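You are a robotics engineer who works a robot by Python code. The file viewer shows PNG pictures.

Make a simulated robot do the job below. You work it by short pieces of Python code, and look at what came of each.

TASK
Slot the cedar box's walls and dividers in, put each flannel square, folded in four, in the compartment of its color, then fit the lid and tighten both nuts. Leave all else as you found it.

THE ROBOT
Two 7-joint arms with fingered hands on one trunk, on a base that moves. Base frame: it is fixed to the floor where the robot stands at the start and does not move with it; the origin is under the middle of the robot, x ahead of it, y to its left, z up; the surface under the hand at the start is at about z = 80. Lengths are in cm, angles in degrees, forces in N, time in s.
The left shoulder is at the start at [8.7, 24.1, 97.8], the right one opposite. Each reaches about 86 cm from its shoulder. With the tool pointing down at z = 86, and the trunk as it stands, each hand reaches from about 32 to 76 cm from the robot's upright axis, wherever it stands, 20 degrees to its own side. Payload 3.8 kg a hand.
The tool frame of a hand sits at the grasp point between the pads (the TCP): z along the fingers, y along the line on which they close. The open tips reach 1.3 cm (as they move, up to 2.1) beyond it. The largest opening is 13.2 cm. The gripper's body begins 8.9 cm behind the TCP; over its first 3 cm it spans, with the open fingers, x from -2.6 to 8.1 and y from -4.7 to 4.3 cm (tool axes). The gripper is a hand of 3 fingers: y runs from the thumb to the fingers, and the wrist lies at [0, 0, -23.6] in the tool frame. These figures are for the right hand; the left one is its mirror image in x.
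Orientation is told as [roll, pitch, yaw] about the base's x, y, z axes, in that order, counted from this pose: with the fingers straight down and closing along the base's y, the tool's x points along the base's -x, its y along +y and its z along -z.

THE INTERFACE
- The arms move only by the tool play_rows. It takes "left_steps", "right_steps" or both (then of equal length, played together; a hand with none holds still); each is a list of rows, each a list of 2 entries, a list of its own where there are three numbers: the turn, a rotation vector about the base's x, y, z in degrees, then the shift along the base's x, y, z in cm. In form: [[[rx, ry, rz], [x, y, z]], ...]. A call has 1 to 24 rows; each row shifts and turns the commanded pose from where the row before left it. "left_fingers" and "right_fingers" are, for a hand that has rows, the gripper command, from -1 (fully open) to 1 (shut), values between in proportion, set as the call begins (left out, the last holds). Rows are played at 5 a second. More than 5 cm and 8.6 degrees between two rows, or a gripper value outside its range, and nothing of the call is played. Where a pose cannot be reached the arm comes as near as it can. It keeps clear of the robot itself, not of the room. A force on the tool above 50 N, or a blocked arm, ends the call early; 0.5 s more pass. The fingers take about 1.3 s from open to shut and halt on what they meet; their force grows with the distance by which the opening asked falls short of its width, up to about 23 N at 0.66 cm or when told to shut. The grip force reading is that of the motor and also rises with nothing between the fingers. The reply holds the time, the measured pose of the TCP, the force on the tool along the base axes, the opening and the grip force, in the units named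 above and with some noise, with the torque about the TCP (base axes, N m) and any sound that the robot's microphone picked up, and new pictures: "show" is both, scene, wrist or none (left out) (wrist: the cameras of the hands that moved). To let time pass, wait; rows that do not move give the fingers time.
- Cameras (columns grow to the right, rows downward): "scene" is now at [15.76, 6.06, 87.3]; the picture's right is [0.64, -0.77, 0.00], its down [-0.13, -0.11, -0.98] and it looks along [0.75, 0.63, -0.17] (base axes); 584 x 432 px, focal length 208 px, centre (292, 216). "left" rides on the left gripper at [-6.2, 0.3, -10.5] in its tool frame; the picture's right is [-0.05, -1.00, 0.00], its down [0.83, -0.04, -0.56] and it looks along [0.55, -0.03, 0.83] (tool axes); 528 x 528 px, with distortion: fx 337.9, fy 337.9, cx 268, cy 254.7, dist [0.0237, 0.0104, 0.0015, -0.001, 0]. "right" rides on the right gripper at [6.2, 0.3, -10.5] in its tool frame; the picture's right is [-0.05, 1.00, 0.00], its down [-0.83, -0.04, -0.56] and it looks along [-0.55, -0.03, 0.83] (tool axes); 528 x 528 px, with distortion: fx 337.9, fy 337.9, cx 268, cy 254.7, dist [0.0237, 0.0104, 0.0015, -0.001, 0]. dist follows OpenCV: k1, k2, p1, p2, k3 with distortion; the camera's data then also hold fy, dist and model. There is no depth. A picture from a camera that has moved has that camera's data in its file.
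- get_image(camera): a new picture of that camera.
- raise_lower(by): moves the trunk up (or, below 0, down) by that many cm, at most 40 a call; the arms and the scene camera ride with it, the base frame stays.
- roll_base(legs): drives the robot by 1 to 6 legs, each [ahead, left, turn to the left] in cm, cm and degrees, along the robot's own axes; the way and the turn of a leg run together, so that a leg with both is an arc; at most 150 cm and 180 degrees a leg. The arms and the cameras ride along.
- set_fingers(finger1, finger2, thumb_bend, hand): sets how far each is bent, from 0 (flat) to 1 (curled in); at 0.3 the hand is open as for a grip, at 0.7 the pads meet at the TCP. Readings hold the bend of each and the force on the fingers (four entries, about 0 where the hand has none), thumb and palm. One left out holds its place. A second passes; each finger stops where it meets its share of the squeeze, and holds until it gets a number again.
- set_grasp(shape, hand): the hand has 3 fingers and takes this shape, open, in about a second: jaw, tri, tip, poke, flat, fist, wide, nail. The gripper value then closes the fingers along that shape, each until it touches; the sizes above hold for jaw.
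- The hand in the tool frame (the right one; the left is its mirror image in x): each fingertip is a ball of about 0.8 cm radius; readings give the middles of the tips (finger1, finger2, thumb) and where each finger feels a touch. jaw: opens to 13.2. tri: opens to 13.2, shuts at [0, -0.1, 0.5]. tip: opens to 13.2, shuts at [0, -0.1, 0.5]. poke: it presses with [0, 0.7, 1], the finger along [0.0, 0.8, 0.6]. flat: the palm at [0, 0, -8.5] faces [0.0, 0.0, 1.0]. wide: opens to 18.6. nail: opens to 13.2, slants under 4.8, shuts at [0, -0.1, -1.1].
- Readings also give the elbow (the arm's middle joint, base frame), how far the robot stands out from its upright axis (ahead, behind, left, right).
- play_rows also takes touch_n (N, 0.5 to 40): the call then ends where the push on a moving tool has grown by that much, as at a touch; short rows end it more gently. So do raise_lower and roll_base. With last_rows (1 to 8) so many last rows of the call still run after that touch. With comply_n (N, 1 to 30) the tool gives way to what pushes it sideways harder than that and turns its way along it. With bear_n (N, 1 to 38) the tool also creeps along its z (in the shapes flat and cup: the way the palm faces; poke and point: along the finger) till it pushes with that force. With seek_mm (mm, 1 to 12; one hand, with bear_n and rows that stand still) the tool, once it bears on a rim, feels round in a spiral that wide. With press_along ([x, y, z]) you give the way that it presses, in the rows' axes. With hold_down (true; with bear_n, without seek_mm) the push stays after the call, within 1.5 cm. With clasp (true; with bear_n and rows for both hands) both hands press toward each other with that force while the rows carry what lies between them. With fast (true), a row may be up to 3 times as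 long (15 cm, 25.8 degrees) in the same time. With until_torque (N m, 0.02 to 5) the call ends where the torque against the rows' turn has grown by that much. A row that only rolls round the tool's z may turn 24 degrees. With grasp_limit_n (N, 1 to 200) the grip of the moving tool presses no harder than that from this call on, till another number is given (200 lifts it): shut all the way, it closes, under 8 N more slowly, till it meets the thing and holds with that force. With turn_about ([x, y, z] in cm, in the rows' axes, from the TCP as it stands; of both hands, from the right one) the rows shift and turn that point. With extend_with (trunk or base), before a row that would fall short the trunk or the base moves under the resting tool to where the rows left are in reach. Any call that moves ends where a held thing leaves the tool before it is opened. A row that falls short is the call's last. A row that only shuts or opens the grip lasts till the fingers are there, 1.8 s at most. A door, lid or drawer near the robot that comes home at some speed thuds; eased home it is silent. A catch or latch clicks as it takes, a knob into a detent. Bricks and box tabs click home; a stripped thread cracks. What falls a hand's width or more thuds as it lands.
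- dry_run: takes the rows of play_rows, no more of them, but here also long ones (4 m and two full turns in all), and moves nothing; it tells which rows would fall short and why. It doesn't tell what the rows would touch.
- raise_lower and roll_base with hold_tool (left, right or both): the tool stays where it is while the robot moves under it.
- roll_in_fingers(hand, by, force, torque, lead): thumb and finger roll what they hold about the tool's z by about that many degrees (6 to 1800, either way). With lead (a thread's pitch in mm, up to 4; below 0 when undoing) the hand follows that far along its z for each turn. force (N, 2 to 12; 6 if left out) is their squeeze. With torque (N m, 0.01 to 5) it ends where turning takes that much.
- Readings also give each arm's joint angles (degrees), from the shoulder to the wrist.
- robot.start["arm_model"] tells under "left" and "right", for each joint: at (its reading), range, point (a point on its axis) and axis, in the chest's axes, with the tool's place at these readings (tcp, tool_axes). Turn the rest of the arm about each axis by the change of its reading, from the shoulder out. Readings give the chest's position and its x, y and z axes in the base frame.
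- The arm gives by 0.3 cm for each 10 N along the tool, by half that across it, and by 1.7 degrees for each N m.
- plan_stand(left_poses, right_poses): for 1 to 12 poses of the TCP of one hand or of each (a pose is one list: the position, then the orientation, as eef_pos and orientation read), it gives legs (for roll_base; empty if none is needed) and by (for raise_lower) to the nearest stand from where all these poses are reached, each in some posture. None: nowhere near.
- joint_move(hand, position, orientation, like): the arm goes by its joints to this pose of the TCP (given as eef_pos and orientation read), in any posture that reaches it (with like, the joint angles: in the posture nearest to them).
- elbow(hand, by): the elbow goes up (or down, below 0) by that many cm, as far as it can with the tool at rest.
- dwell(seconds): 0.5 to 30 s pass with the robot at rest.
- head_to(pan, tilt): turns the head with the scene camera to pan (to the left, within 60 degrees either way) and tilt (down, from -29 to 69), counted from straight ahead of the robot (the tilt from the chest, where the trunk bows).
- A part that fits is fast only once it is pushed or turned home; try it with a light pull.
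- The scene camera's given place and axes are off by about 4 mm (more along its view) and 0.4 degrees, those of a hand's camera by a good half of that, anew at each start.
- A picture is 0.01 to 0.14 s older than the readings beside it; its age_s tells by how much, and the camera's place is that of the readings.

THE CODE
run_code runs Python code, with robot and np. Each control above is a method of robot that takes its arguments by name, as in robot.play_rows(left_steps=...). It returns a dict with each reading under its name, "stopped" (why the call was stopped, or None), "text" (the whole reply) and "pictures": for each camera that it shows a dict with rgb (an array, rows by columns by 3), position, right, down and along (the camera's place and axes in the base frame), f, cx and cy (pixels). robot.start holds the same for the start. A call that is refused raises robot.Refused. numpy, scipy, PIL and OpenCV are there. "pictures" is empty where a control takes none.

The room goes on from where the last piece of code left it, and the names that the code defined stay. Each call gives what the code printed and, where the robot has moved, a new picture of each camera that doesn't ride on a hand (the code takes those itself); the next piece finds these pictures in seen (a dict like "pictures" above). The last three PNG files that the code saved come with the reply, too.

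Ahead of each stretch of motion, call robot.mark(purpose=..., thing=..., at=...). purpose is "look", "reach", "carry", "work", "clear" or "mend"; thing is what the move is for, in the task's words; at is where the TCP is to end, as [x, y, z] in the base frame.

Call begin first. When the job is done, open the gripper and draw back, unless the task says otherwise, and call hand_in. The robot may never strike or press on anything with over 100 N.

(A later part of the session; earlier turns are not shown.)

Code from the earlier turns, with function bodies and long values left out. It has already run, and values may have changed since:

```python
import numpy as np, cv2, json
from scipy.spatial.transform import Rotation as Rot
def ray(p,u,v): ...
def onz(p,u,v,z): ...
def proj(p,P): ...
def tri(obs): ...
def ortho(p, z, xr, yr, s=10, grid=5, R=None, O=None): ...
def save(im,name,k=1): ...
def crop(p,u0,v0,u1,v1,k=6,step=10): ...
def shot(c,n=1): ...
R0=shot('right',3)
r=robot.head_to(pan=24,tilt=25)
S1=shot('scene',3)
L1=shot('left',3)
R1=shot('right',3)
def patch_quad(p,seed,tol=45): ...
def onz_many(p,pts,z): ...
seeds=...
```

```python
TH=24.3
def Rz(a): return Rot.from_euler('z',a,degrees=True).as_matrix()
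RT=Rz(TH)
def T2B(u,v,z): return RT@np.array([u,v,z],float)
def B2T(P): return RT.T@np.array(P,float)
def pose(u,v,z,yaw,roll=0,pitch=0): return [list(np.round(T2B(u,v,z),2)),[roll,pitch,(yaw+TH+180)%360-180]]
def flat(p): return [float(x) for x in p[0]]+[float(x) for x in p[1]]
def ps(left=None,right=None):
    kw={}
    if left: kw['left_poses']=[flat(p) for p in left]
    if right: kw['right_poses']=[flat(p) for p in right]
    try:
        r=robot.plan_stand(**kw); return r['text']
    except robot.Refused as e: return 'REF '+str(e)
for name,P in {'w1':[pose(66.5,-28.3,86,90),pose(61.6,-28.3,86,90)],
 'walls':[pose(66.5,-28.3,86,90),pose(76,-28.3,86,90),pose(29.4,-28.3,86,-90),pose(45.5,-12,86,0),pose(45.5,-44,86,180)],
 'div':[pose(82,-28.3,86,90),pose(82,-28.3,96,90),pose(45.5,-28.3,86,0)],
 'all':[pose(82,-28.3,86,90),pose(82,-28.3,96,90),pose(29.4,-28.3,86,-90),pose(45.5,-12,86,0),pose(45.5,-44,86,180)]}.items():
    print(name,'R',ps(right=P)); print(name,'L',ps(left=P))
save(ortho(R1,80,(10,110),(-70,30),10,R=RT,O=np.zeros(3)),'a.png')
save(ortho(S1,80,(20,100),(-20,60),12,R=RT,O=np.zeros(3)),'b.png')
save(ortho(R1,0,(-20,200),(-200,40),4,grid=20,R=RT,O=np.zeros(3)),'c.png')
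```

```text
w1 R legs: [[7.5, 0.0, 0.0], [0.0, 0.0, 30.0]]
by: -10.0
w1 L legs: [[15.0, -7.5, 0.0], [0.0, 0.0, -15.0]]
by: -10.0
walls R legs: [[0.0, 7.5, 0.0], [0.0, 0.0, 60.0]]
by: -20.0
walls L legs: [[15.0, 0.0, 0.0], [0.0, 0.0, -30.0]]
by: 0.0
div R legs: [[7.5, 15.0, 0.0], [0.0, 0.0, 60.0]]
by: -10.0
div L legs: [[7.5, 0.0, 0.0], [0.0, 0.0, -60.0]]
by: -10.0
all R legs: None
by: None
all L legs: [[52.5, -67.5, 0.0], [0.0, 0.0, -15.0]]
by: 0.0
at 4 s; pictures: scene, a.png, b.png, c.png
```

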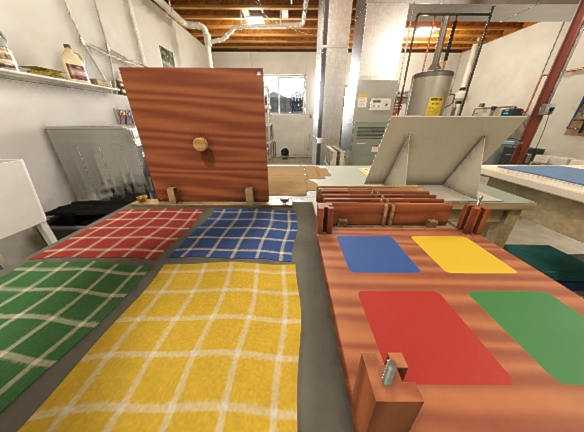

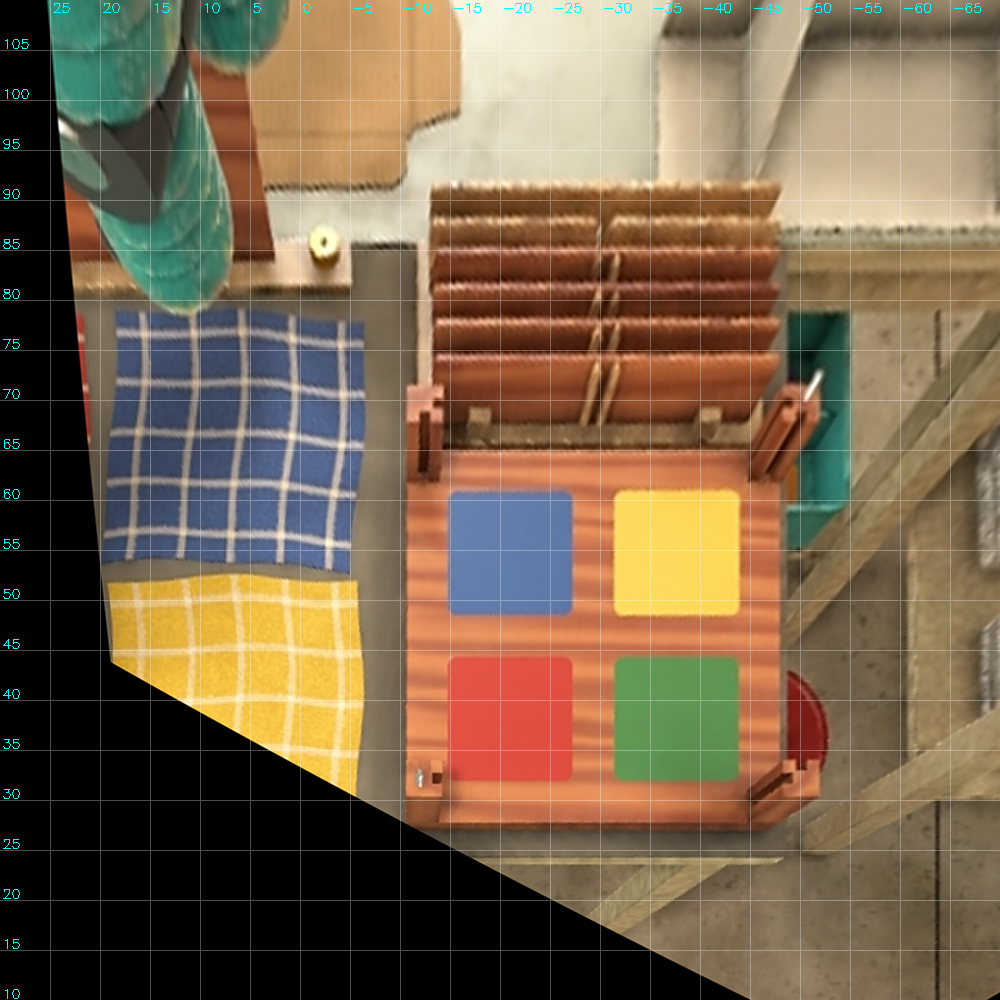

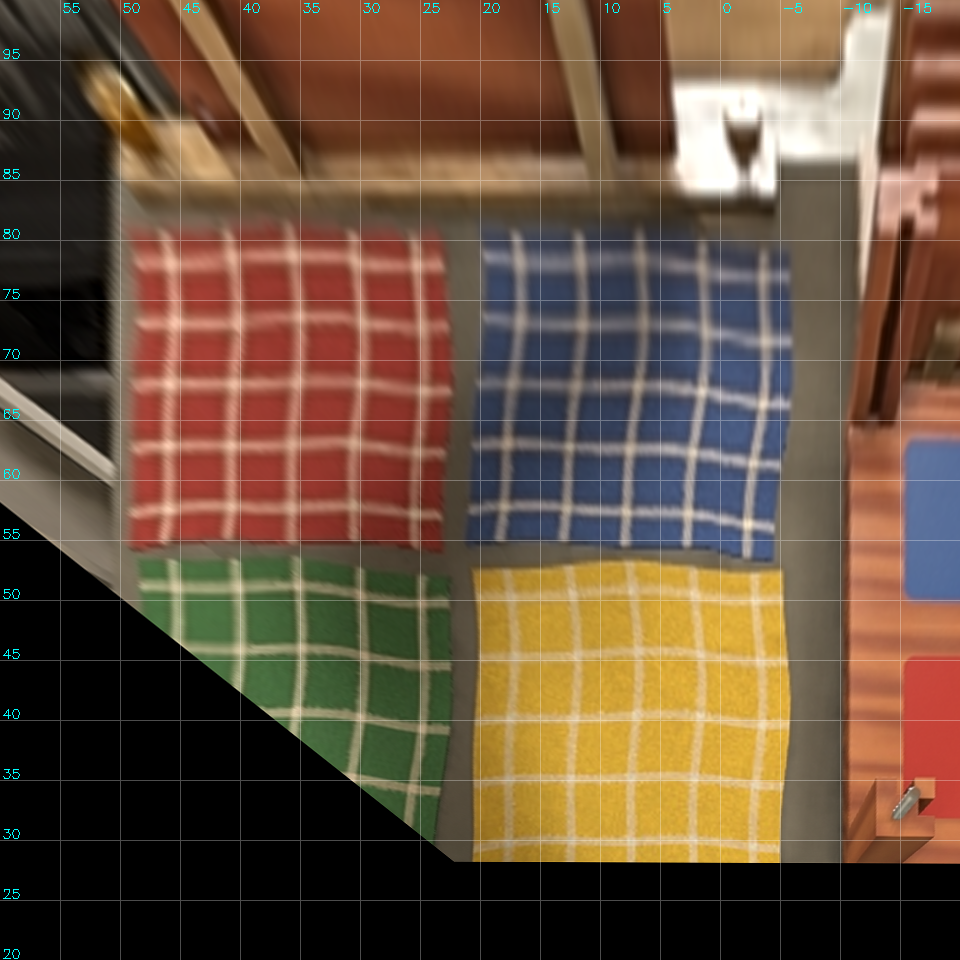

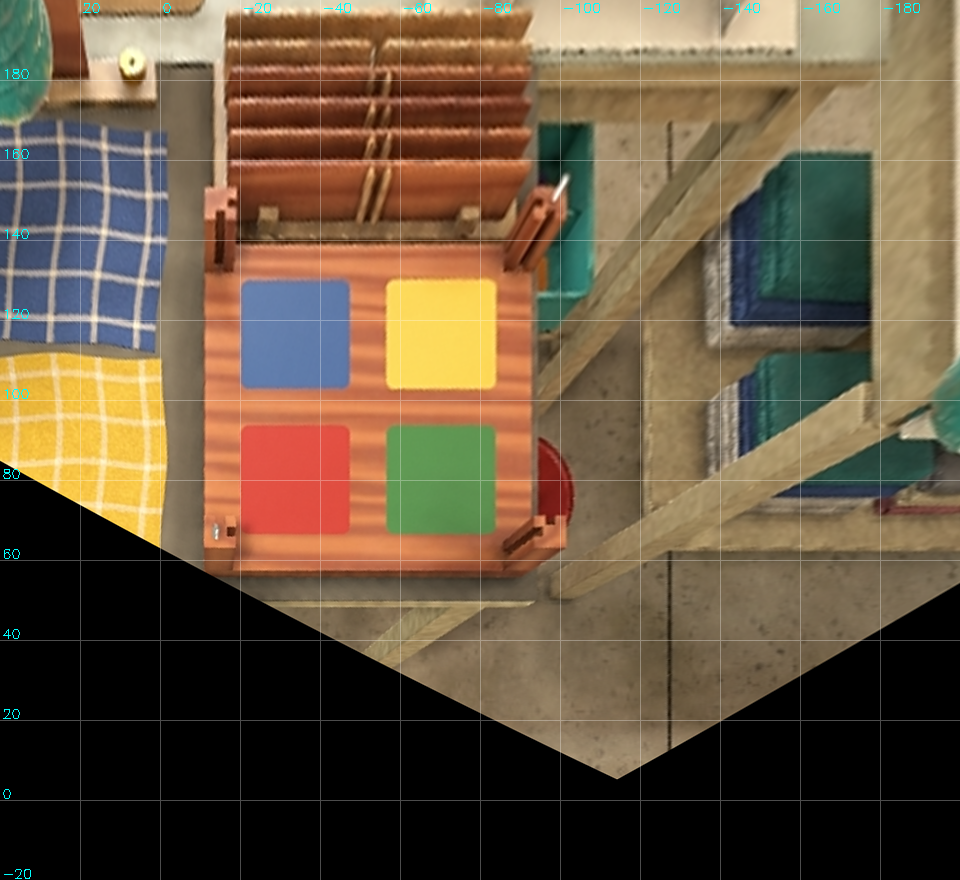

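```python
from scipy.optimize import least_squares
AM=robot.start['arm_model']
def fk_chest(h,q):
    m=AM[h]; R=np.eye(3); t=np.zeros(3); pts=[]
    for i in range(7):
        a=np.array(m['axis'][i]);a=a/np.linalg.norm(a); p=np.array(m['point'][i])
        pts.append(R@p+t)
        Ri=Rot.from_rotvec(a*np.radians(q[i]-m['at'][i])).as_matrix()
        t=R@(p-Ri@p)+t; R=R@Ri
    return R@np.array(m['tcp'])+t, R@np.array(m['tool_axes']).T, np.array(pts)
R_TOOL0=np.diag([-1.,1,-1])
def ori2R(o): return Rot.from_euler('xyz',o,degrees=True).as_matrix()@R_TOOL0
def R2ori(R): return Rot.from_matrix(R@R_TOOL0.T).as_euler('xyz',degrees=True)
st=robot.dwell(seconds=0.5) if False else r
print(r['text'][:200])
def chest_of(r): return np.array(r['chest position']),np.array(r['chest axes']).T
for h in ['left','right']:
    cp,cR=chest_of(r); p,R,pts=fk_chest(h,r[h+'_joint angles'])
    print(h,cR@p+cp,R2ori(cR@R),r[h+'_eef_pos'],r[h+'_orientation'],cR@pts[3]+cp,r[h+'_elbow'])
def chest_model(x,y,head,z):
    f=(117.27-z)/(117.27-99.13); pitch=10.6+22.5*f; cx=-0.17+f*6.03
    R=Rz(head)@Rot.from_euler('y',pitch,degrees=True).as_matrix()
    return np.array([x,y,0])+Rz(head)@np.array([cx,0,z]),R
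RNG=np.array(AM['left']['range'])
def ik(h,chest,P,R,q0=None,n=6,wm=0.02,seed=0):
    cp,cR=chest; Pl=cR.T@(np.array(P)-cp); Rl=cR.T@R
    mid=RNG.mean(1);half=(RNG[:,1]-RNG[:,0])/2
    def res(q):
        p,Rr,_=fk_chest(h,q)
        return np.r_[p-Pl,Rot.from_matrix(Rr@Rl.T).as_rotvec()*30,wm*10*((q-mid)/half)**3]
    rng=np.random.default_rng(seed); out=[]
    for k in range(n):
        q=np.array(q0,float) if (k==0 and q0 is not None) else mid+half*rng.uniform(-.7,.7,7)
        q=np.clip(q,RNG[:,0]+.01,RNG[:,1]-.01)
        s=least_squares(res,q,bounds=(RNG[:,0],RNG[:,1]),max_nfev=60)
        e=np.linalg.norm(s.fun[:6]); out.append((s.cost,e,s.x))
    out.sort(key=lambda t:t[0]); return out
import time
t=time.time()
for (u0,v0,hd,z) in [(10,0,24.3+20,108),(12,5,24.3+35,108)]:
    B=T2B(u0,v0,0); ch=chest_model(B[0],B[1],hd,z)
    print('stand',u0,v0,hd,z)
    for nm,(u,v,zz,yw) in {'w1':(66.5,-28.3,86,270),'w4':(76,-28.3,86,90),'d2':(82,-28.3,86,270),'d2up':(82,-28.3,96,270),'near':(29.4,-28.3,87,270),'nearup':(29.4,-28.3,97,270),'left':(45.5,-12,87,180),'right':(45.5,-44,87,180)}.items():
        o=ik('right',ch,T2B(u,v,zz),ori2R([0,0,yw+TH]),n=3)
        print(nm,round(o[0][1],2),np.round(o[0][2]))
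print(time.time()-t)
```

```text
time: 3.9
left_eef_pos: [33.46, 28.64, 132.29]
left_orientation: [0.0, 0.2, -0.1]
left_force: [-0.6, 0.8, -0.9]
left_torque: [-0.01, -0.01, 0.0]
left_opening: 13.23
left_finger_force: 0.1
left_shape: 
left [ 33.36901957  28.56781941 132.21539184] [ 0.17559971  0.1860479  -0.1749651 ] [33.46, 28.64, 132.29] [0.0, 0.2, -0.1] [  8.57959668  40.29215089 144.1405648 ] [8.68, 40.46, 144.5]
right [ 16.35122476  -8.47975767 139.64791066] [  0.24914262 -21.30041639  -0.0553639 ] [16.38, -8.41, 139.72] [0.1, -21.3, -0.1] [ 14.66835374 -34.48553526 148.41333511] [14.82, -34.55, 148.44]
stand 10 0 44.3 108
w1 0.0 [121.   8. 111. 105. -94. -85. -67.]
w4 0.0 [ 97.  90. -82.  79. -77.  81.  30.]
d2 0.0 [111.  26. 104.  56. -89. -91. -38.]
d2up 0.0 [121.  30. 104.  51. -99. -97. -35.]
near 11.47 [ 170.   55.  105.  144. -131.  -35. -107.]
nearup 8.49 [ 102.   50.   62.  144. -139. -115. -165.]
left 0.28 [  1. 147.  18. 144. 118. -42. 172.]
right 0.0 [124.  37. 108. 129. -98. -76. -28.]
stand 12 5 59.3 108
w1 0.0 [119.  36. 111. 112. -97. -79. -86.]
w4 0.0 [ 55. 122. -65.  90. -58.  64.  17.]
d2 0.0 [109.  44. 110.  72. -95. -87. -58.]
d2up 0.0 [ 122.   48.  104.   68. -107.  -92.  -55.]
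near 4.95 [ 123.   90.   90.  144. -103.  -74. -171.]
nearup 2.6 [ 116.   84.   68.  144. -123.  -92. -172.]
left 6.21 [-66.  91.  83. 144. -75.  79. -13.]
right 0.0 [ 124.   74.  101.  118. -102.  -71.  -38.]
5.618793725967407
at 4 s; pictures: none, as the robot has not moved
```

```python
def rodr(a,t):
    K=np.array([[0,-a[2],a[1]],[a[2],0,-a[0]],[-a[1],a[0],0]]); return np.eye(3)+np.sin(t)*K+(1-np.cos(t))*K@K
_AM={h:(np.array(AM[h]['axis'])/np.linalg.norm(AM[h]['axis'],axis=1)[:,None],np.array(AM[h]['point']),np.array(AM[h]['at']),np.array(AM[h]['tcp']),Rot.from_matrix(np.array(AM[h]['tool_axes']).T).as_matrix()) for h in AM}
def fkJ(h,q):
    A,Pp,at,tcp,TR=_AM[h]; R=np.eye(3); t=np.zeros(3); pts=np.zeros((7,3)); ax=np.zeros((7,3))
    for i in range(7):
        pts[i]=R@Pp[i]+t; ax[i]=R@A[i]
        Ri=rodr(A[i],np.radians(q[i]-at[i])); t=R@(Pp[i]-Ri@Pp[i])+t; R=R@Ri
    p=R@tcp+t; J=np.vstack([np.cross(ax,p-pts).T,ax.T*25])
    return p,R@TR,J,pts
def logR(R):
    w=np.array([R[2,1]-R[1,2],R[0,2]-R[2,0],R[1,0]-R[0,1]])/2; s=np.linalg.norm(w); c=(np.trace(R)-1)/2
    return w if s<1e-9 else w/s*np.arctan2(s,c)
MID=RNG.mean(1);HALF=(RNG[:,1]-RNG[:,0])/2
def ik2(h,chest,P,R,q0,it=40,null=0.15):
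    cp,cR=chest; Pl=cR.T@(np.array(P)-cp); Rl=cR.T@R; q=np.array(q0,float)
    for k in range(it):
        p,Rr,J,pts=fkJ(h,q); e=np.r_[Pl-p,logR(Rl@Rr.T)*25]
        n=np.linalg.norm(e)
        if n>12: e*=12/n
        x=(q-MID)/HALF; W=np.ones(7)
        for _ in range(2):
            Jw=J*W; Ji=Jw.T@np.linalg.inv(Jw@Jw.T+0.5*np.eye(6))
            dq=W*(Ji@e); g=-null*x**3*(k<it-6); dq+=g-W*(Ji@(J@g))
            bad=((q+np.degrees(dq)>RNG[:,1])|(q+np.degrees(dq)<RNG[:,0]))
            if not bad.any(): break
            W[bad]=0.05
        q=np.clip(q+np.degrees(dq),RNG[:,0],RNG[:,1])
    p,Rr,J,pts=fkJ(h,q); e=np.linalg.norm(np.r_[Pl-p,logR(Rl@Rr.T)*25])
    return q,e,np.min(HALF-np.abs(q-MID)),pts@cR.T+cp
QA=np.array([115,40,100,100,-95,-80,-60.]);QB=np.array([97,90,-82,79,-77,81,0.]);QC=np.array([110,60,-60,90,-40,100,0.])
def best(h,ch,P,R,seeds):
    o=[ik2(h,ch,P,R,s,it=25) for s in seeds]
    o.sort(key=lambda t:(t[1]>0.2,-t[2] if t[1]<=0.2 else t[1])); return o[0]
targets={'w1':(66.5,-28.3,86),'d2':(82,-28.3,86),'d2up':(82,-28.3,97),'near':(29.4,-28.3,87),'nearup':(29.4,-28.3,98),'left':(45.5,-12,87),'right':(45.5,-44,87)}
t=time.time()
for z in [117,108]:
 for u0 in [8,12]:
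  for v0 in [0,10,18]:
   for hd in [0,15,30]:
    B=T2B(u0,v0,0); ch=chest_model(B[0],B[1],hd+TH,z); s=''
    for nm,(u,v,zz) in targets.items():
        o=best('right',ch,T2B(u,v,zz),ori2R([0,0,(180 if nm in('left','right') else 135)+TH]),[QB,QC])
        s+=f' {nm}:'+(f'{o[2]:.0f}' if o[1]<0.2 else f'X{o[1]:.1f}')
    print(z,u0,v0,hd,s)
print(time.time()-t)
```

```text
117 8 0 0  w1:41 d2:X6.0 d2up:X5.6 near:X2.8 nearup:X3.6 left:24 right:32
117 8 0 15  w1:45 d2:X1.9 d2up:X1.5 near:X9.8 nearup:X11.2 left:10 right:23
117 8 0 30  w1:44 d2:40 d2up:29 near:X12.6 nearup:X18.0 left:0 right:17
117 8 10 0  w1:40 d2:X7.0 d2up:X6.6 near:2 nearup:1 left:19 right:45
117 8 10 15  w1:46 d2:X3.0 d2up:X2.7 near:X5.3 nearup:X3.5 left:7 right:24
117 8 10 30  w1:38 d2:11 d2up:23 near:X5.3 nearup:X4.6 left:1 right:12
117 8 18 0  w1:39 d2:X8.5 d2up:X8.1 near:9 nearup:8 left:21 right:47
117 8 18 15  w1:46 d2:X4.8 d2up:X4.4 near:7 nearup:6 left:9 right:27
117 8 18 30  w1:37 d2:X2.2 d2up:X2.0 near:6 nearup:1 left:2 right:12
117 12 0 0  w1:42 d2:X3.1 d2up:X2.7 near:X55.5 nearup:X8.2 left:16 right:25
117 12 0 15  w1:46 d2:35 d2up:28 near:X14.2 nearup:X13.5 left:3 right:17
117 12 0 30  w1:35 d2:45 d2up:32 near:X18.4 nearup:X18.7 left:X1.0 right:14
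117 12 10 0  w1:42 d2:X4.1 d2up:X3.7 near:X1.7 nearup:X2.5 left:11 right:39
117 12 10 15  w1:49 d2:X0.3 d2up:19 near:X8.0 nearup:X5.4 left:1 right:19
117 12 10 30  w1:32 d2:44 d2up:31 near:X5.5 nearup:X5.5 left:X3.0 right:10
117 12 18 0  w1:42 d2:X5.7 d2up:X5.3 near:8 nearup:2 left:12 right:40
117 12 18 15  w1:50 d2:X2.2 d2up:X1.8 near:3 nearup:2 left:3 right:22
117 12 18 30  w1:31 d2:25 d2up:29 near:10 nearup:3 left:X0.5 right:16
108 8 0 0  w1:31 d2:X3.2 d2up:X3.9 near:X7.5 nearup:X2.6 left:15 right:25
108 8 0 15  w1:34 d2:27 d2up:14 near:X12.5 nearup:X6.3 left:2 right:7
108 8 0 30  w1:28 d2:32 d2up:17 near:X17.7 nearup:X9.3 left:X1.5 right:13
108 8 10 0  w1:31 d2:X4.3 d2up:X5.0 near:X2.2 nearup:X0.8 left:11 right:29
108 8 10 15  w1:36 d2:X0.6 d2up:X1.6 near:X9.3 nearup:X6.5 left:2 right:7
108 8 10 30  w1:22 d2:31 d2up:16 near:X3.5 nearup:X0.8 left:X2.5 right:0
108 8 18 0  w1:30 d2:X5.8 d2up:X6.5 near:1 nearup:1 left:12 right:31
108 8 18 15  w1:37 d2:X2.6 d2up:X3.4 near:4 nearup:5 left:3 right:12
108 8 18 30  w1:21 d2:X0.6 d2up:X1.6 near:5 nearup:0 left:X2.7 right:12
108 12 0 0  w1:32 d2:X0.4 d2up:X1.1 near:X12.0 nearup:X5.8 left:7 right:18
108 12 0 15  w1:36 d2:30 d2up:18 near:X17.2 nearup:X10.4 left:2 right:15
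108 12 0 30  w1:22 d2:35 d2up:18 near:X17.0 nearup:X16.3 left:X6.4 right:5
108 12 10 0  w1:32 d2:X1.6 d2up:X2.2 near:X5.5 nearup:X3.3 left:3 right:22
108 12 10 15  w1:39 d2:29 d2up:16 near:X7.6 nearup:X8.7 left:X1.0 right:1
108 12 10 30  w1:16 d2:36 d2up:18 near:X3.7 nearup:1 left:X7.2 right:10
108 12 18 0  w1:32 d2:X3.1 d2up:X3.8 near:X13.0 nearup:X3.3 left:4 right:24
108 12 18 15  w1:36 d2:17 d2up:X0.7 near:1 nearup:3 left:1 right:6
108 12 18 30  w1:15 d2:34 d2up:17 near:10 nearup:0 left:X3.7 right:5
5.642090559005737
at 4 s; pictures: none, as the robot has not moved
```

```python
LAST={'r':r}
def keep(r):
    LAST['r']=r; return r
def brief(r,h='right'):
    P=B2T(r[h+'_eef_pos']); o=r[h+'_orientation']
    Rm=RT.T@ori2R(o); e=R2ori(Rm)
    print(f"t={r['time']} {h} T-pos {np.round(P,2)} T-ori {np.round(e,1)} F {np.round(RT.T@np.array(r[h+'_force']),1)} Tq {np.round(RT.T@np.array(r[h+'_torque']),2)} open {r[h+'_opening']} grip {r[h+'_finger_force']} q {r[h+'_joint angles']} stopped {r['stopped']}")
    ex=[l for l in r['text'].split('\n') if not any(l.startswith(k) for k in ('time','left_','right_','trunk travel','robot x','stands out','chest','head pan'))]
    if ex: print('   >>',' | '.join(ex))
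def leg_to(u,v,hd):
    x,y,h=LAST['r']['robot x, y, heading']; B=T2B(u,v,0); dth=(hd+TH-h+180)%360-180
    d=Rz(-(h+dth/2))@np.array([B[0]-x,B[1]-y,0]); s=np.sinc(np.radians(dth/2)/np.pi)
    return [round(float(d[0]/s),2),round(float(d[1]/s),2),round(float(dth),2)]
def base_T(r=None):
    r=r or LAST['r']; x,y,h=r['robot x, y, heading']; return np.round(B2T([x,y,0])[:2],2),round(h-TH,1),r['chest position'][2]
for u0,v0 in [(5,10),(6,10),(5,6)]:
    B=T2B(u0,v0,0); ch=chest_model(B[0],B[1],TH,117.3); print(u0,v0)
    for nm,(u,v,zz,yw) in {'w1':(66.5,-32,86,270),'w2':(69.8,-32,86,270),'w2up':(69.8,-32,98,270),'near':(29.4,-24.3,87,90),'nearup':(29.4,-24.3,98,90),'nearB':(29.4,-32.3,87,90),'left':(45.5,-12.2,87,0),'left2':(45.5,-12.2,87,180)}.items():
        o=best('right',ch,T2B(u,v,zz),ori2R([0,0,yw+TH]),[QB,QC]); print('  ',nm,round(o[1],2),np.round(o[0]),np.round(B2T(o[3][3])))
leg=leg_to(5,10,0);print(leg)
robot.mark(purpose="reach",thing="first wall of the cedar box",at=[float(x) for x in T2B(21.4,1.6,139.7)])
r=keep(robot.roll_base(legs=[leg])); brief(r); print(base_T(), r['stands out'])
```

```text
5 10
   w1 2.08 [  77.   53.  -62.   42.  -97.   83. -172.] [ 36. -31. 113.]
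   w2 16.3 [  88.   55. -107.   24.  -57.   72. -172.] [ 36. -31. 117.]
   w2up 7.11 [  85.   52.  -41.   34. -115.   97. -172.] [ 37. -30. 118.]
   near 0.0 [-32. 125.  13. 141. -97.  46.  61.] [ 16. -41. 132.]
   nearup 0.0 [-21. 100.  37. 142. -79.  85.  52.] [  9. -46. 124.]
   nearB 0.0 [ 53. 117. -75. 137. -94.  52.  38.] [  9. -44. 129.]
   left 0.0 [ 84.  70. -84. 118. -95.  73. 157.] [ 32. -37. 120.]
   left2 0.0 [ 82.  70. -81. 118. -95.  75. -24.] [ 31. -37. 119.]
6 10
   w1 0.8 [  79.   55.  -70.   46.  -90.   80. -172.] [ 37. -32. 114.]
   w2 4.52 [  87.   53.  -92.   37.  -73.   74. -172.] [ 38. -30. 116.]
   w2up 3.18 [  88.   53.  -60.   37.  -97.   94. -172.] [ 38. -30. 119.]
   near 0.0 [-34. 119.  17. 142. -99.  51.  61.] [ 16. -43. 130.]
   nearup 0.0 [-35. 100.  50. 143. -79.  83.  52.] [  9. -46. 125.]
   nearB 0.0 [ 26. 120. -51. 137. -92.  46.  38.] [ 11. -43. 131.]
   left 0.0 [ 84.  71. -83. 120. -95.  73. 158.] [ 32. -37. 119.]
   left2 0.0 [ 81.  70. -80. 120. -96.  75. -22.] [ 32. -38. 119.]
5 6
   w1 0.0 [  83.   51.  -76.   44.  -86.   79. -171.] [ 37. -34. 115.]
   w2 3.66 [  80.   44.  -57.   31. -104.   84. -172.] [ 38. -31. 113.]
   w2up 2.48 [  90.   49.  -60.   33.  -99.   94. -172.] [ 39. -31. 119.]
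   near 0.0 [-40. 134.  23. 143. -99.  42.  73.] [ 21. -42. 133.]
   nearup 0.0 [-52. 112.  66. 144. -78.  75.  60.] [ 12. -48. 128.]
   nearB 0.0 [ 27. 113. -45. 141. -97.  55.  49.] [ 11. -48. 128.]
   left 0.0 [ 87.  64. -85. 117. -95.  74. 162.] [ 34. -38. 119.]
   left2 0.0 [ 86.  64. -83. 117. -96.  75. -18.] [ 34. -39. 119.]
[3.01, 10.65, 24.4]
t=6.0 right T-pos [ 21.39   1.15 139.66] T-ori [  0.  -21.2  -0.5] F [-0.5  0.  -0.8] Tq [-0.02 -0.01  0.01] open 13.18 grip 0.0 q [161.6, 58.8, -60.4, 101.2, -37.6, 115.3, -172.4] stopped None
(array([5.2 , 9.56]), -0.5, 117.46) [42.1, 28.0, 48.3, 41.4]
at 6 s; pictures: scene
```

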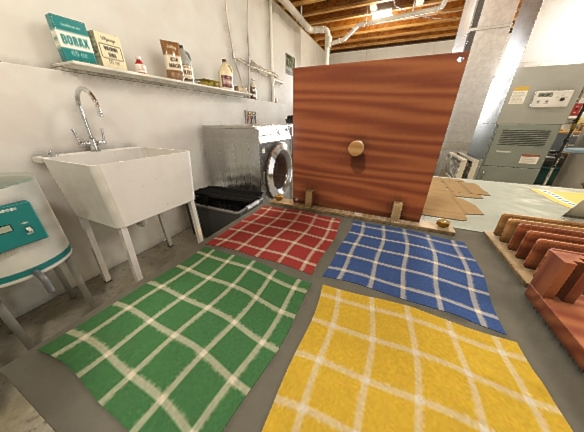

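```python
from scipy.spatial.transform import Slerp
def meas(h,r=None):
    r=r or LAST['r']; return B2T(r[h+'_eef_pos']), RT.T@ori2R(r[h+'_orientation'])
def Rt(yaw,roll=0,pitch=0): return ori2R([roll,pitch,yaw])
CMD={}
def sync(h): CMD[h]=meas(h)
def dense_path(start,wps,blend=3.0):
    Ps=[np.array(start[0],float)]+[np.array(w[0],float) for w in wps]; Rs=[start[1]]+[w[1] for w in wps]
    P=[Ps[0]];R=[Rs[0]]
    for i in range(1,len(Ps)):
        rv=Rot.from_matrix(Rs[i]@Rs[i-1].T).as_rotvec(); d=np.linalg.norm(Ps[i]-Ps[i-1])
        n=max(2,int(np.ceil(max(d/0.1,np.degrees(np.linalg.norm(rv))/0.2))))
        ts=np.arange(1,n+1)/n
        P+=list(Ps[i-1]+np.outer(ts,Ps[i]-Ps[i-1])); R+=list(Rot.from_rotvec(np.outer(ts,rv)).as_matrix()@Rs[i-1])
    P=np.array(P);R=np.array(R)
    k=int(blend/0.1)
    if k>1 and len(wps)>1:
        Q=P.copy(); C=np.vstack([np.zeros(3),np.cumsum(P,0)])
        for i in range(len(P)):
            w=min(k,i,len(P)-1-i); Q[i]=(C[i+w+1]-C[i-w])/(2*w+1)
        P=Q
    return P,R
def make_rows(start,wps,v=4.0,w=8.0,n=None,blend=3.0,ease=True):
    P,R=dense_path(start,wps,blend)
    dp=np.linalg.norm(np.diff(P,axis=0),axis=1); da=np.degrees(Rot.from_matrix(R[1:]@R[:-1].transpose(0,2,1)).magnitude())
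    s=np.r_[0,np.cumsum(np.maximum(dp/v,da/w)+1e-9)]; S=s[-1]
    def prof(n):
        x=np.ones(n)
        if ease and n>=4: x[0]=.55;x[-1]=.4; 
        if ease and n>=7: x[-2]=.75
        return x
    if n is None:
        n=1
        while prof(n).sum()<S: n+=1
    x=prof(n); ts=np.r_[0,np.cumsum(x)]/x.sum()*S
    pp=np.array([np.interp(ts,s,P[:,k]) for k in range(3)]).T
    RR=Slerp(s,Rot.from_matrix(R))(np.clip(ts,0,S)).as_matrix()
    rows=[]
    for i in range(n):
        rows.append([[round(float(a),3) for a in RT@np.degrees(Rot.from_matrix(RR[i+1]@RR[i].T).as_rotvec())],[round(float(a),3) for a in RT@(pp[i+1]-pp[i])]])
    return rows
def fcmd(op): return float(np.clip(1-2*op/13.2,-1,1))
def Bl(P): return [round(float(x),1) for x in T2B(*P)]
ZERO=[[0,0,0],[0,0,0]]
def go(h,wps,fingers=None,v=4.0,w=8.0,n=None,blend=3.0,dry=False,mark=None,hold=0,ease=True,quiet=False,**kw):
    rows=make_rows(CMD[h],wps,v,w,n,blend,ease)+[ZERO]*hold
    if dry:
        print(len(rows),'rows'); d=robot.dry_run(**{h+'_steps':rows[:24]}); print(d['text']); return d
    if mark: robot.mark(purpose=mark[0],thing=mark[1],at=Bl(wps[-1][0]))
    for i in range(0,len(rows),24):
        a={h+'_steps':rows[i:i+24]}
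        if fingers is not None and i==0: a[h+'_fingers']=fingers
        r=keep(robot.play_rows(**a,**kw))
        if r['stopped']: break
    if r['stopped']: sync(h)
    else: CMD[h]=(np.array(wps[-1][0],float),wps[-1][1])
    if not quiet: brief(r,h)
    return r
def shotT(c,n=2):
    p=shot(c,n)
    for k in ['position','right','down','along']: p[k]=RT.T@np.array(p[k])
    p['cam']=c; p['r']=LAST['r']; return p
def toT(p,c):
    p=dict(p)
    for k in ['position','right','down','along']: p[k]=RT.T@np.array(p[k])
    p['cam']=c; return p
S2=shotT('scene',3); R2=shotT('right',3)
sync('right');sync('left')
robot.mark(purpose="look",thing="cedar box and rack")
r=keep(robot.head_to(pan=-42,tilt=25)); S3=shotT('scene',3)
sync('right')
go('right',[((42,-8,116),Rt(280))],dry=True)
go('right',[((42,-8,116),Rt(280)),((64,-22,108),Rt(185))],dry=True,w=8.5,v=4.8)
save(S3['rgb'],'a.png',2)
```

```text
12 rows
every row is in reach
right fingertips at the last pose, as now bent (base frame): [[47.1, 15.2, 115.6], [48.5, 13.2, 115.6], [35.5, 5.8, 115.7]]
23 rows
every row is in reach
right fingertips at the last pose, as now bent (base frame): [[72.1, 0.5, 107.5], [70.0, -0.7, 107.5], [63.7, 12.9, 107.6]]
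at 8 s; pictures: scene, a.png
```

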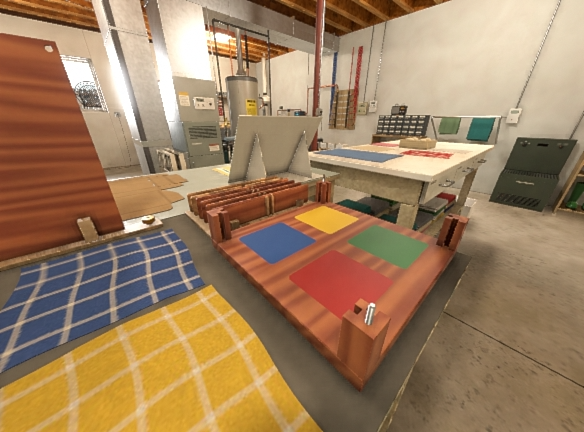

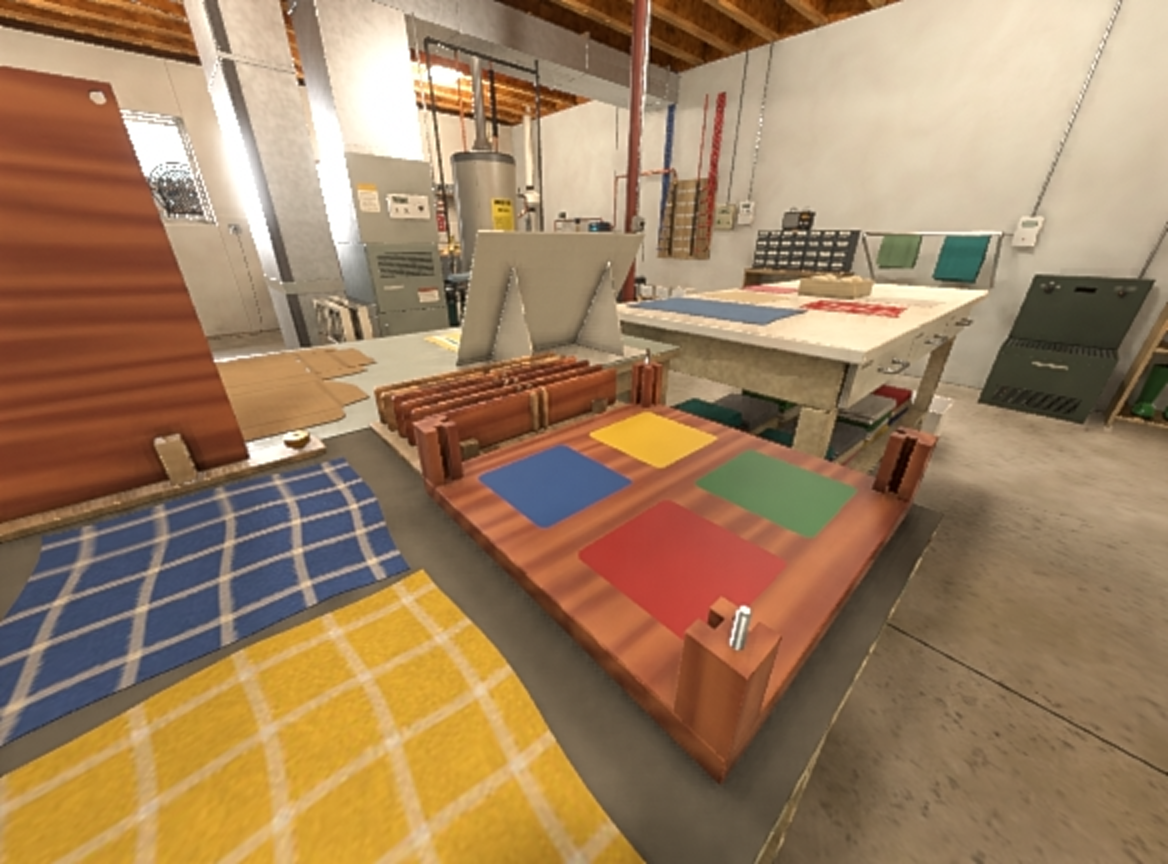

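```python
go('right',[((43,-9,114),Rt(275))],mark=('reach','first wall of the cedar box'))
R3=shotT('right',3)
go('right',[((62,-24,106),Rt(180))],mark=('reach','first wall of the cedar box'))
R4=shotT('right',3)
save(R3['rgb'],'a.png',2);save(R4['rgb'],'b.png',2)
```

```text
t=10.8 right T-pos [ 43.04  -8.99 114.02] T-ori [ -0.3  -0.2 -84.8] F [ 0.2  0.4 -0.1] Tq [-0.01  0.   -0.02] open 13.18 grip 0.2 q [127.2, 73.8, -89.7, 112.8, -58.4, 90.4, -122.0] stopped None
   >> right joints allow a turn about the tool's z of: [310.0, -50.0]
t=14.0 right T-pos [ 62.16 -24.1  106.2 ] T-ori [-2.000e-01 -1.000e-01 -1.798e+02] F [ 0.7 -0.3  0. ] Tq [ 0.02  0.05 -0.01] open 13.18 grip 0.1 q [116.0, 63.7, -105.7, 65.1, -62.5, 85.3, -71.0] stopped None
   >> right joints allow a turn about the tool's z of: [250.0, -100.0]
at 14 s; pictures: scene, a.png, b.png
```

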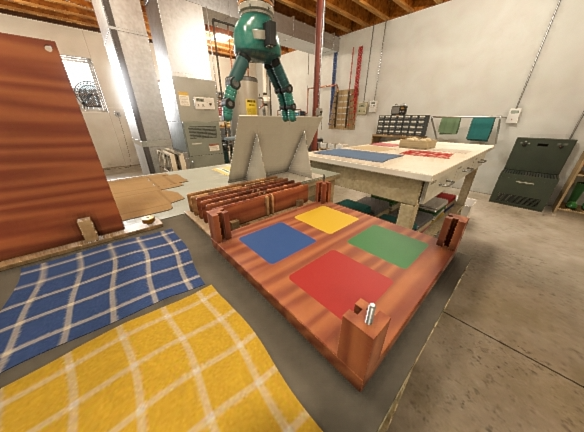

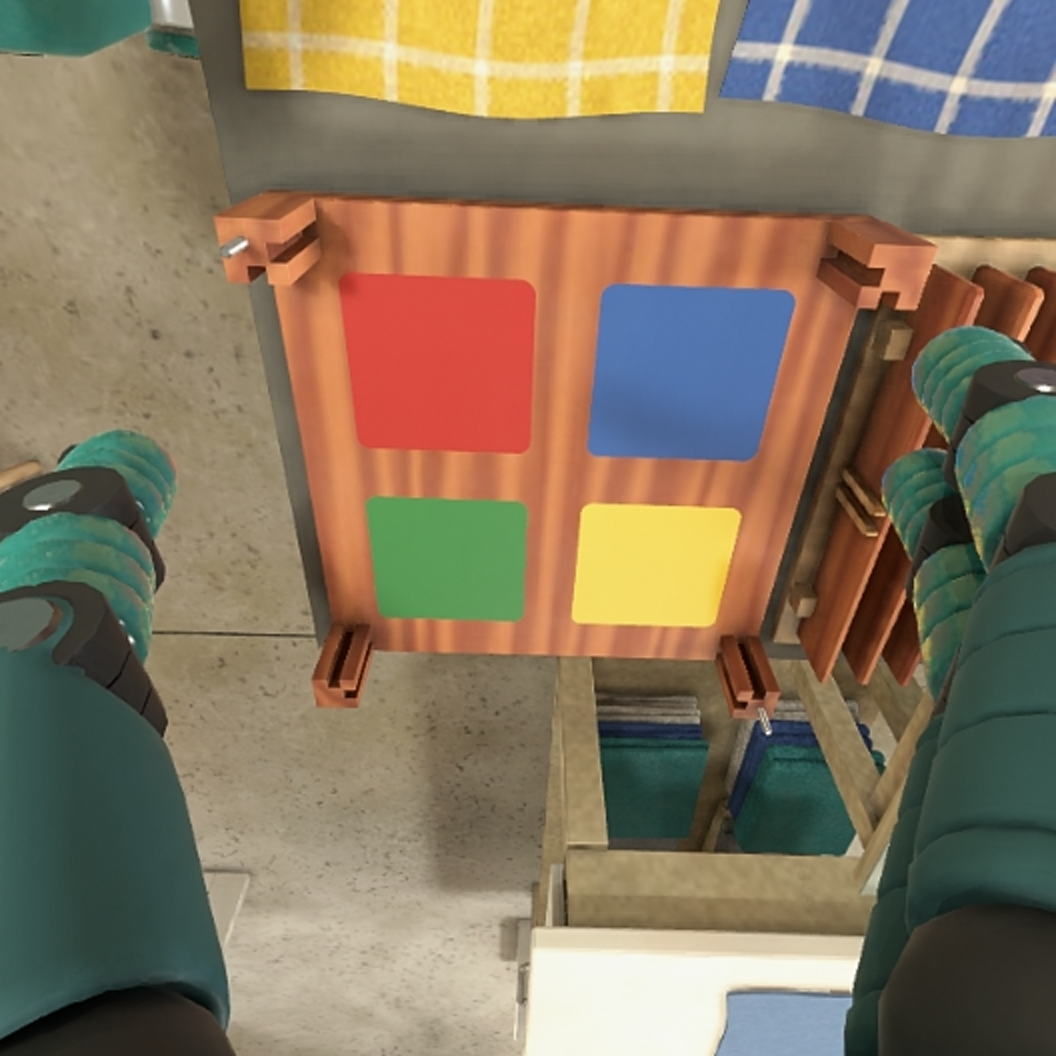

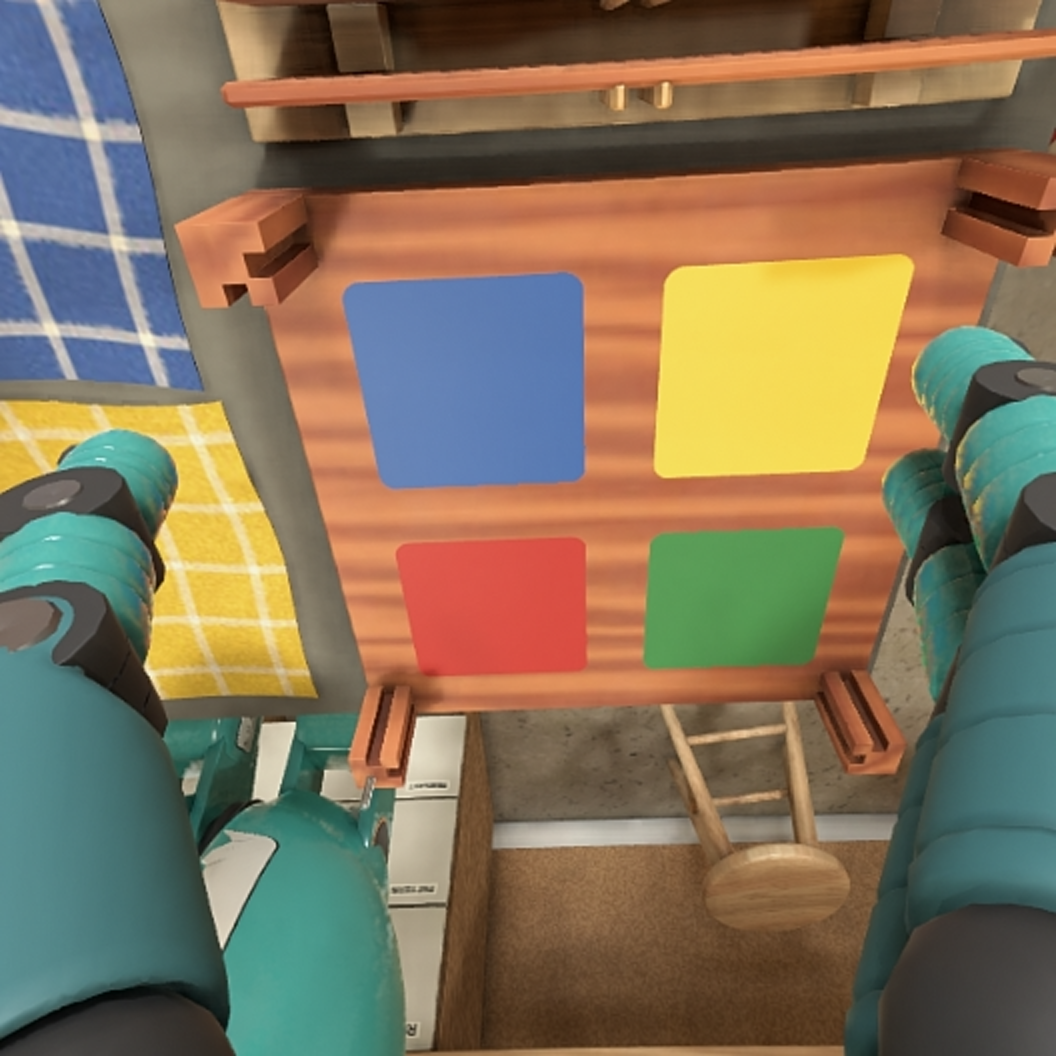

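```python
from scipy.ndimage import map_coordinates
def corr(p,x):
    # x: rotvec(deg) and shift (cm) in the camera's own axes
    C=np.array([p['right'],p['down'],p['along']]).T
    C=Rot.from_matrix(C).as_matrix()
    q=dict(p); Cn=C@Rot.from_rotvec(np.radians(x[:3])).as_matrix()
    q['position']=np.array(p['position'])+C@np.array(x[3:6]); q['right'],q['down'],q['along']=Cn.T
    return q
PSIGN={'blue':(1,1),'yellow':(1,-1),'green':(-1,-1),'red':(-1,1)}
def boxpts(b,loc):
    loc=np.asarray(loc,float); return loc@Rz(b[3]).T+np.array(b[:3])
def measure_edges(p,b,sp,hs,cols,win=7):
    im=p['rgb'].astype(float); out=[]
    for col in cols:
        su,sv=PSIGN[col]; c=np.array([su*sp,sv*sp,0])
        cu=proj(p,boxpts(b,c)); 
        for nrm in [(1,0),(-1,0),(0,1),(0,-1)]:
            n=np.array([*nrm,0.]); tt=np.array([-n[1],n[0],0])
            for s in np.linspace(-4.6,4.6,9):
                L=c+n*hs+tt*s; uv=proj(p,boxpts(b,L)); t2=proj(p,boxpts(b,L+tt*.1))-uv; t2/=np.linalg.norm(t2); n2=np.array([t2[1],-t2[0]])
                if n2@(proj(p,boxpts(b,L+n*.1))-uv)<0:n2=-n2
                ds=np.arange(-win,win+.01,.25); pts=uv+ds[:,None]*n2
                if pts.min()<2 or pts[:,0].max()>im.shape[1]-3 or pts[:,1].max()>im.shape[0]-3: continue
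                pr=np.mean([np.stack([map_coordinates(im[...,k],[pts[:,1]+o*t2[1],pts[:,0]+o*t2[0]],order=1) for k in range(3)],-1) for o in(-1,0,1)],0)
                g=np.linalg.norm(np.gradient(pr,axis=0),axis=1); i=int(np.argmax(g))
                if i<8 or i>len(ds)-9: continue
                a=pr[i-8];bb=pr[i+8]
                if np.linalg.norm(a-bb)<30: continue
                f=(pr[i-8:i+9]-a)@(bb-a)/((bb-a)@(bb-a)); d=ds[i-8]+np.trapezoid(1-f,dx=.25)
                out.append((su,sv,n[0],n[1],*(uv+d*n2),*n2))
    return np.array(out)
ALL=['blue','yellow','green','red']
VIEWS={'R0':(toT(R0,'right'),ALL),'R1':(toT(R1,'right'),ALL),'R2':(R2,ALL),'R3':(R3,ALL),'R4':(R4,ALL),'S1':(toT(S1,'scene'),['blue','yellow','red']),'S3':(S3,ALL)}
BOX=np.array([45.5,-28.5,82,0.]);SP=8.1;HS=6.07
MNT={'right':np.zeros(6),'scene':np.zeros(6),'left':np.zeros(6)}
def fit_box(VIEWS,win):
    global BOX,SP,HS
    E={k:measure_edges(corr(p,MNT[p['cam']]),BOX,SP,HS,c,win if p['cam']!='scene' else min(win,5)) for k,(p,c) in VIEWS.items()}
    keys=[k for k in E if len(E[k])>10]
    def res(x,det=False):
        b=x[:4];sp,hs=x[4:6]; m={'right':x[6:12],'scene':x[12:18]}; out=[];dd={}
        for j,k in enumerate(keys):
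            p=VIEWS[k][0]; q=corr(corr(p,m[p['cam']]),x[20+6*j:26+6*j]); e=E[k]
            n=np.c_[e[:,2:4],np.zeros(len(e))]; tt=np.c_[-e[:,3],e[:,2],np.zeros(len(e))]; c=np.c_[e[:,:2]*sp,np.zeros(len(e))]+n*hs
            s=np.zeros(len(e))
            for _ in range(3):
                uv=proj(q,boxpts(b,c+tt*s[:,None])); t2=(proj(q,boxpts(b,c+tt*(s[:,None]+.05)))-uv)/.05
                s+=np.sum((e[:,4:6]-uv)*t2,1)/np.sum(t2*t2,1)
            uv=proj(q,boxpts(b,c+tt*s[:,None])); rr=np.sum((e[:,4:6]-uv)*e[:,6:8],1)-x[18+(p['cam']=='scene')]
            out.append(rr/0.5); dd[k]=(len(rr),round(float(np.median(np.abs(rr))),2))
            out.append(x[20+6*j:26+6*j]/[.06,.06,.06,.04,.04,.04])
        out+= [x[6:12]/[.3,.3,.3,.25,.25,.3],x[12:18]/[.4,.4,.4,.4,.4,.6],x[18:20]/.3]
        return dd if det else np.concatenate(out)
    x0=np.r_[BOX,SP,HS,MNT['right'],MNT['scene'],0,0,np.zeros(6*len(keys))]
    s=least_squares(res,x0,loss='soft_l1',f_scale=2.0); x=s.x
    BOX=x[:4];SP,HS=x[4:6];MNT['right']=x[6:12];MNT['scene']=x[12:18]
    sd=np.sqrt(np.diag(np.linalg.inv(s.jac.T@s.jac)))
    print('box',np.round(x[:6],3),'sd',np.round(sd[:6],3));print('R',np.round(x[6:12],2),np.round(sd[6:12],2),'S',np.round(x[12:18],2),'bias',np.round(x[18:20],2),res(x,True))
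    global DV; DV={k:x[20+6*j:26+6*j] for j,k in enumerate(keys)}
fit_box(VIEWS,9);fit_box(VIEWS,4)
for k in DV: print(k,np.round(DV[k],2))
```

```text
box [ 45.35  -28.346  82.516  -0.217   8.014   5.988] sd [0.037 0.037 0.181 0.131 0.014 0.018]
R [-0.02  0.06  0.27  0.13  0.15  0.18] [0.06 0.09 0.11 0.07 0.1  0.15] S [ 0.06 -0.15 -0.21  0.24  0.03  0.85] bias [0.1 0.1] {'R0': (144, 0.07), 'R1': (144, 0.07), 'R2': (120, 0.08), 'R3': (144, 0.09), 'R4': (144, 0.1), 'S1': (100, 0.19), 'S3': (127, 0.15)}
box [ 45.343 -28.352  82.544  -0.106   8.016   5.999] sd [0.037 0.037 0.181 0.128 0.014 0.018]
R [-0.01  0.12  0.19  0.09  0.17  0.14] [0.06 0.09 0.1  0.07 0.11 0.15] S [ 0.01 -0.08 -0.28  0.23  0.01  0.98] bias [0.05 0.04] {'R0': (144, 0.07), 'R1': (143, 0.06), 'R2': (121, 0.09), 'R3': (144, 0.1), 'R4': (144, 0.1), 'S1': (108, 0.13), 'S3': (125, 0.15)}
R0 [ 0.04 -0.05 -0.01 -0.04 -0.03 -0.02]
R1 [-0.05  0.06  0.04  0.02  0.02  0.01]
R2 [ 0.02 -0.06 -0.   -0.01 -0.   -0.02]
R3 [ 0.    0.11 -0.04  0.05 -0.    0.02]
R4 [-0.02 -0.03  0.02 -0.01  0.02  0.01]
S1 [-0.    0.02  0.01  0.02 -0.01  0.02]
S3 [ 0.   -0.02 -0.02 -0.02  0.01 -0.02]
at 14 s; pictures: none, as the robot has not moved
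```

```python
def C_(p): return corr(p,MNT[p['cam']])
CV={k:corr(C_(VIEWS[k][0]),DV[k]) for k in DV}
def orthoT(p,z,ur,vr,s=10,grid=5): return ortho(p,z,ur,vr,s,grid)
def orthoBox(p,z,ur,vr,s=10,grid=5): return ortho(p,z,ur,vr,s,grid,R=Rz(BOX[3]),O=np.array([BOX[0],BOX[1],0]))
def mosaic(ims,nc):
    H=max(i.shape[0] for i in ims);W=max(i.shape[1] for i in ims); nr=-(-len(ims)//nc); M=np.zeros((nr*(H+4),nc*(W+4),3),np.uint8)
    for k,i in enumerate(ims): M[(k//nc)*(H+4):(k//nc)*(H+4)+i.shape[0],(k%nc)*(W+4):(k%nc)*(W+4)+i.shape[1]]=i
    return M
z=89.5
save(mosaic([orthoBox(CV[k],z,(13,19.5),(13,19.5),60,1) for k in ['R0','R3','R4']]+[orthoBox(CV[k],z,(-19.5,-13),(13,19.5),60,1) for k in ['R0','R3','R4']]+[orthoBox(CV[k],z,(-19.5,-13),(-19.5,-13),60,1) for k in ['R0','R3','R4']],3),'a.png')
save(crop(R4,90,0,330,170,6),'b.png')
```

```text
at 14 s; pictures: a.png, b.png
```

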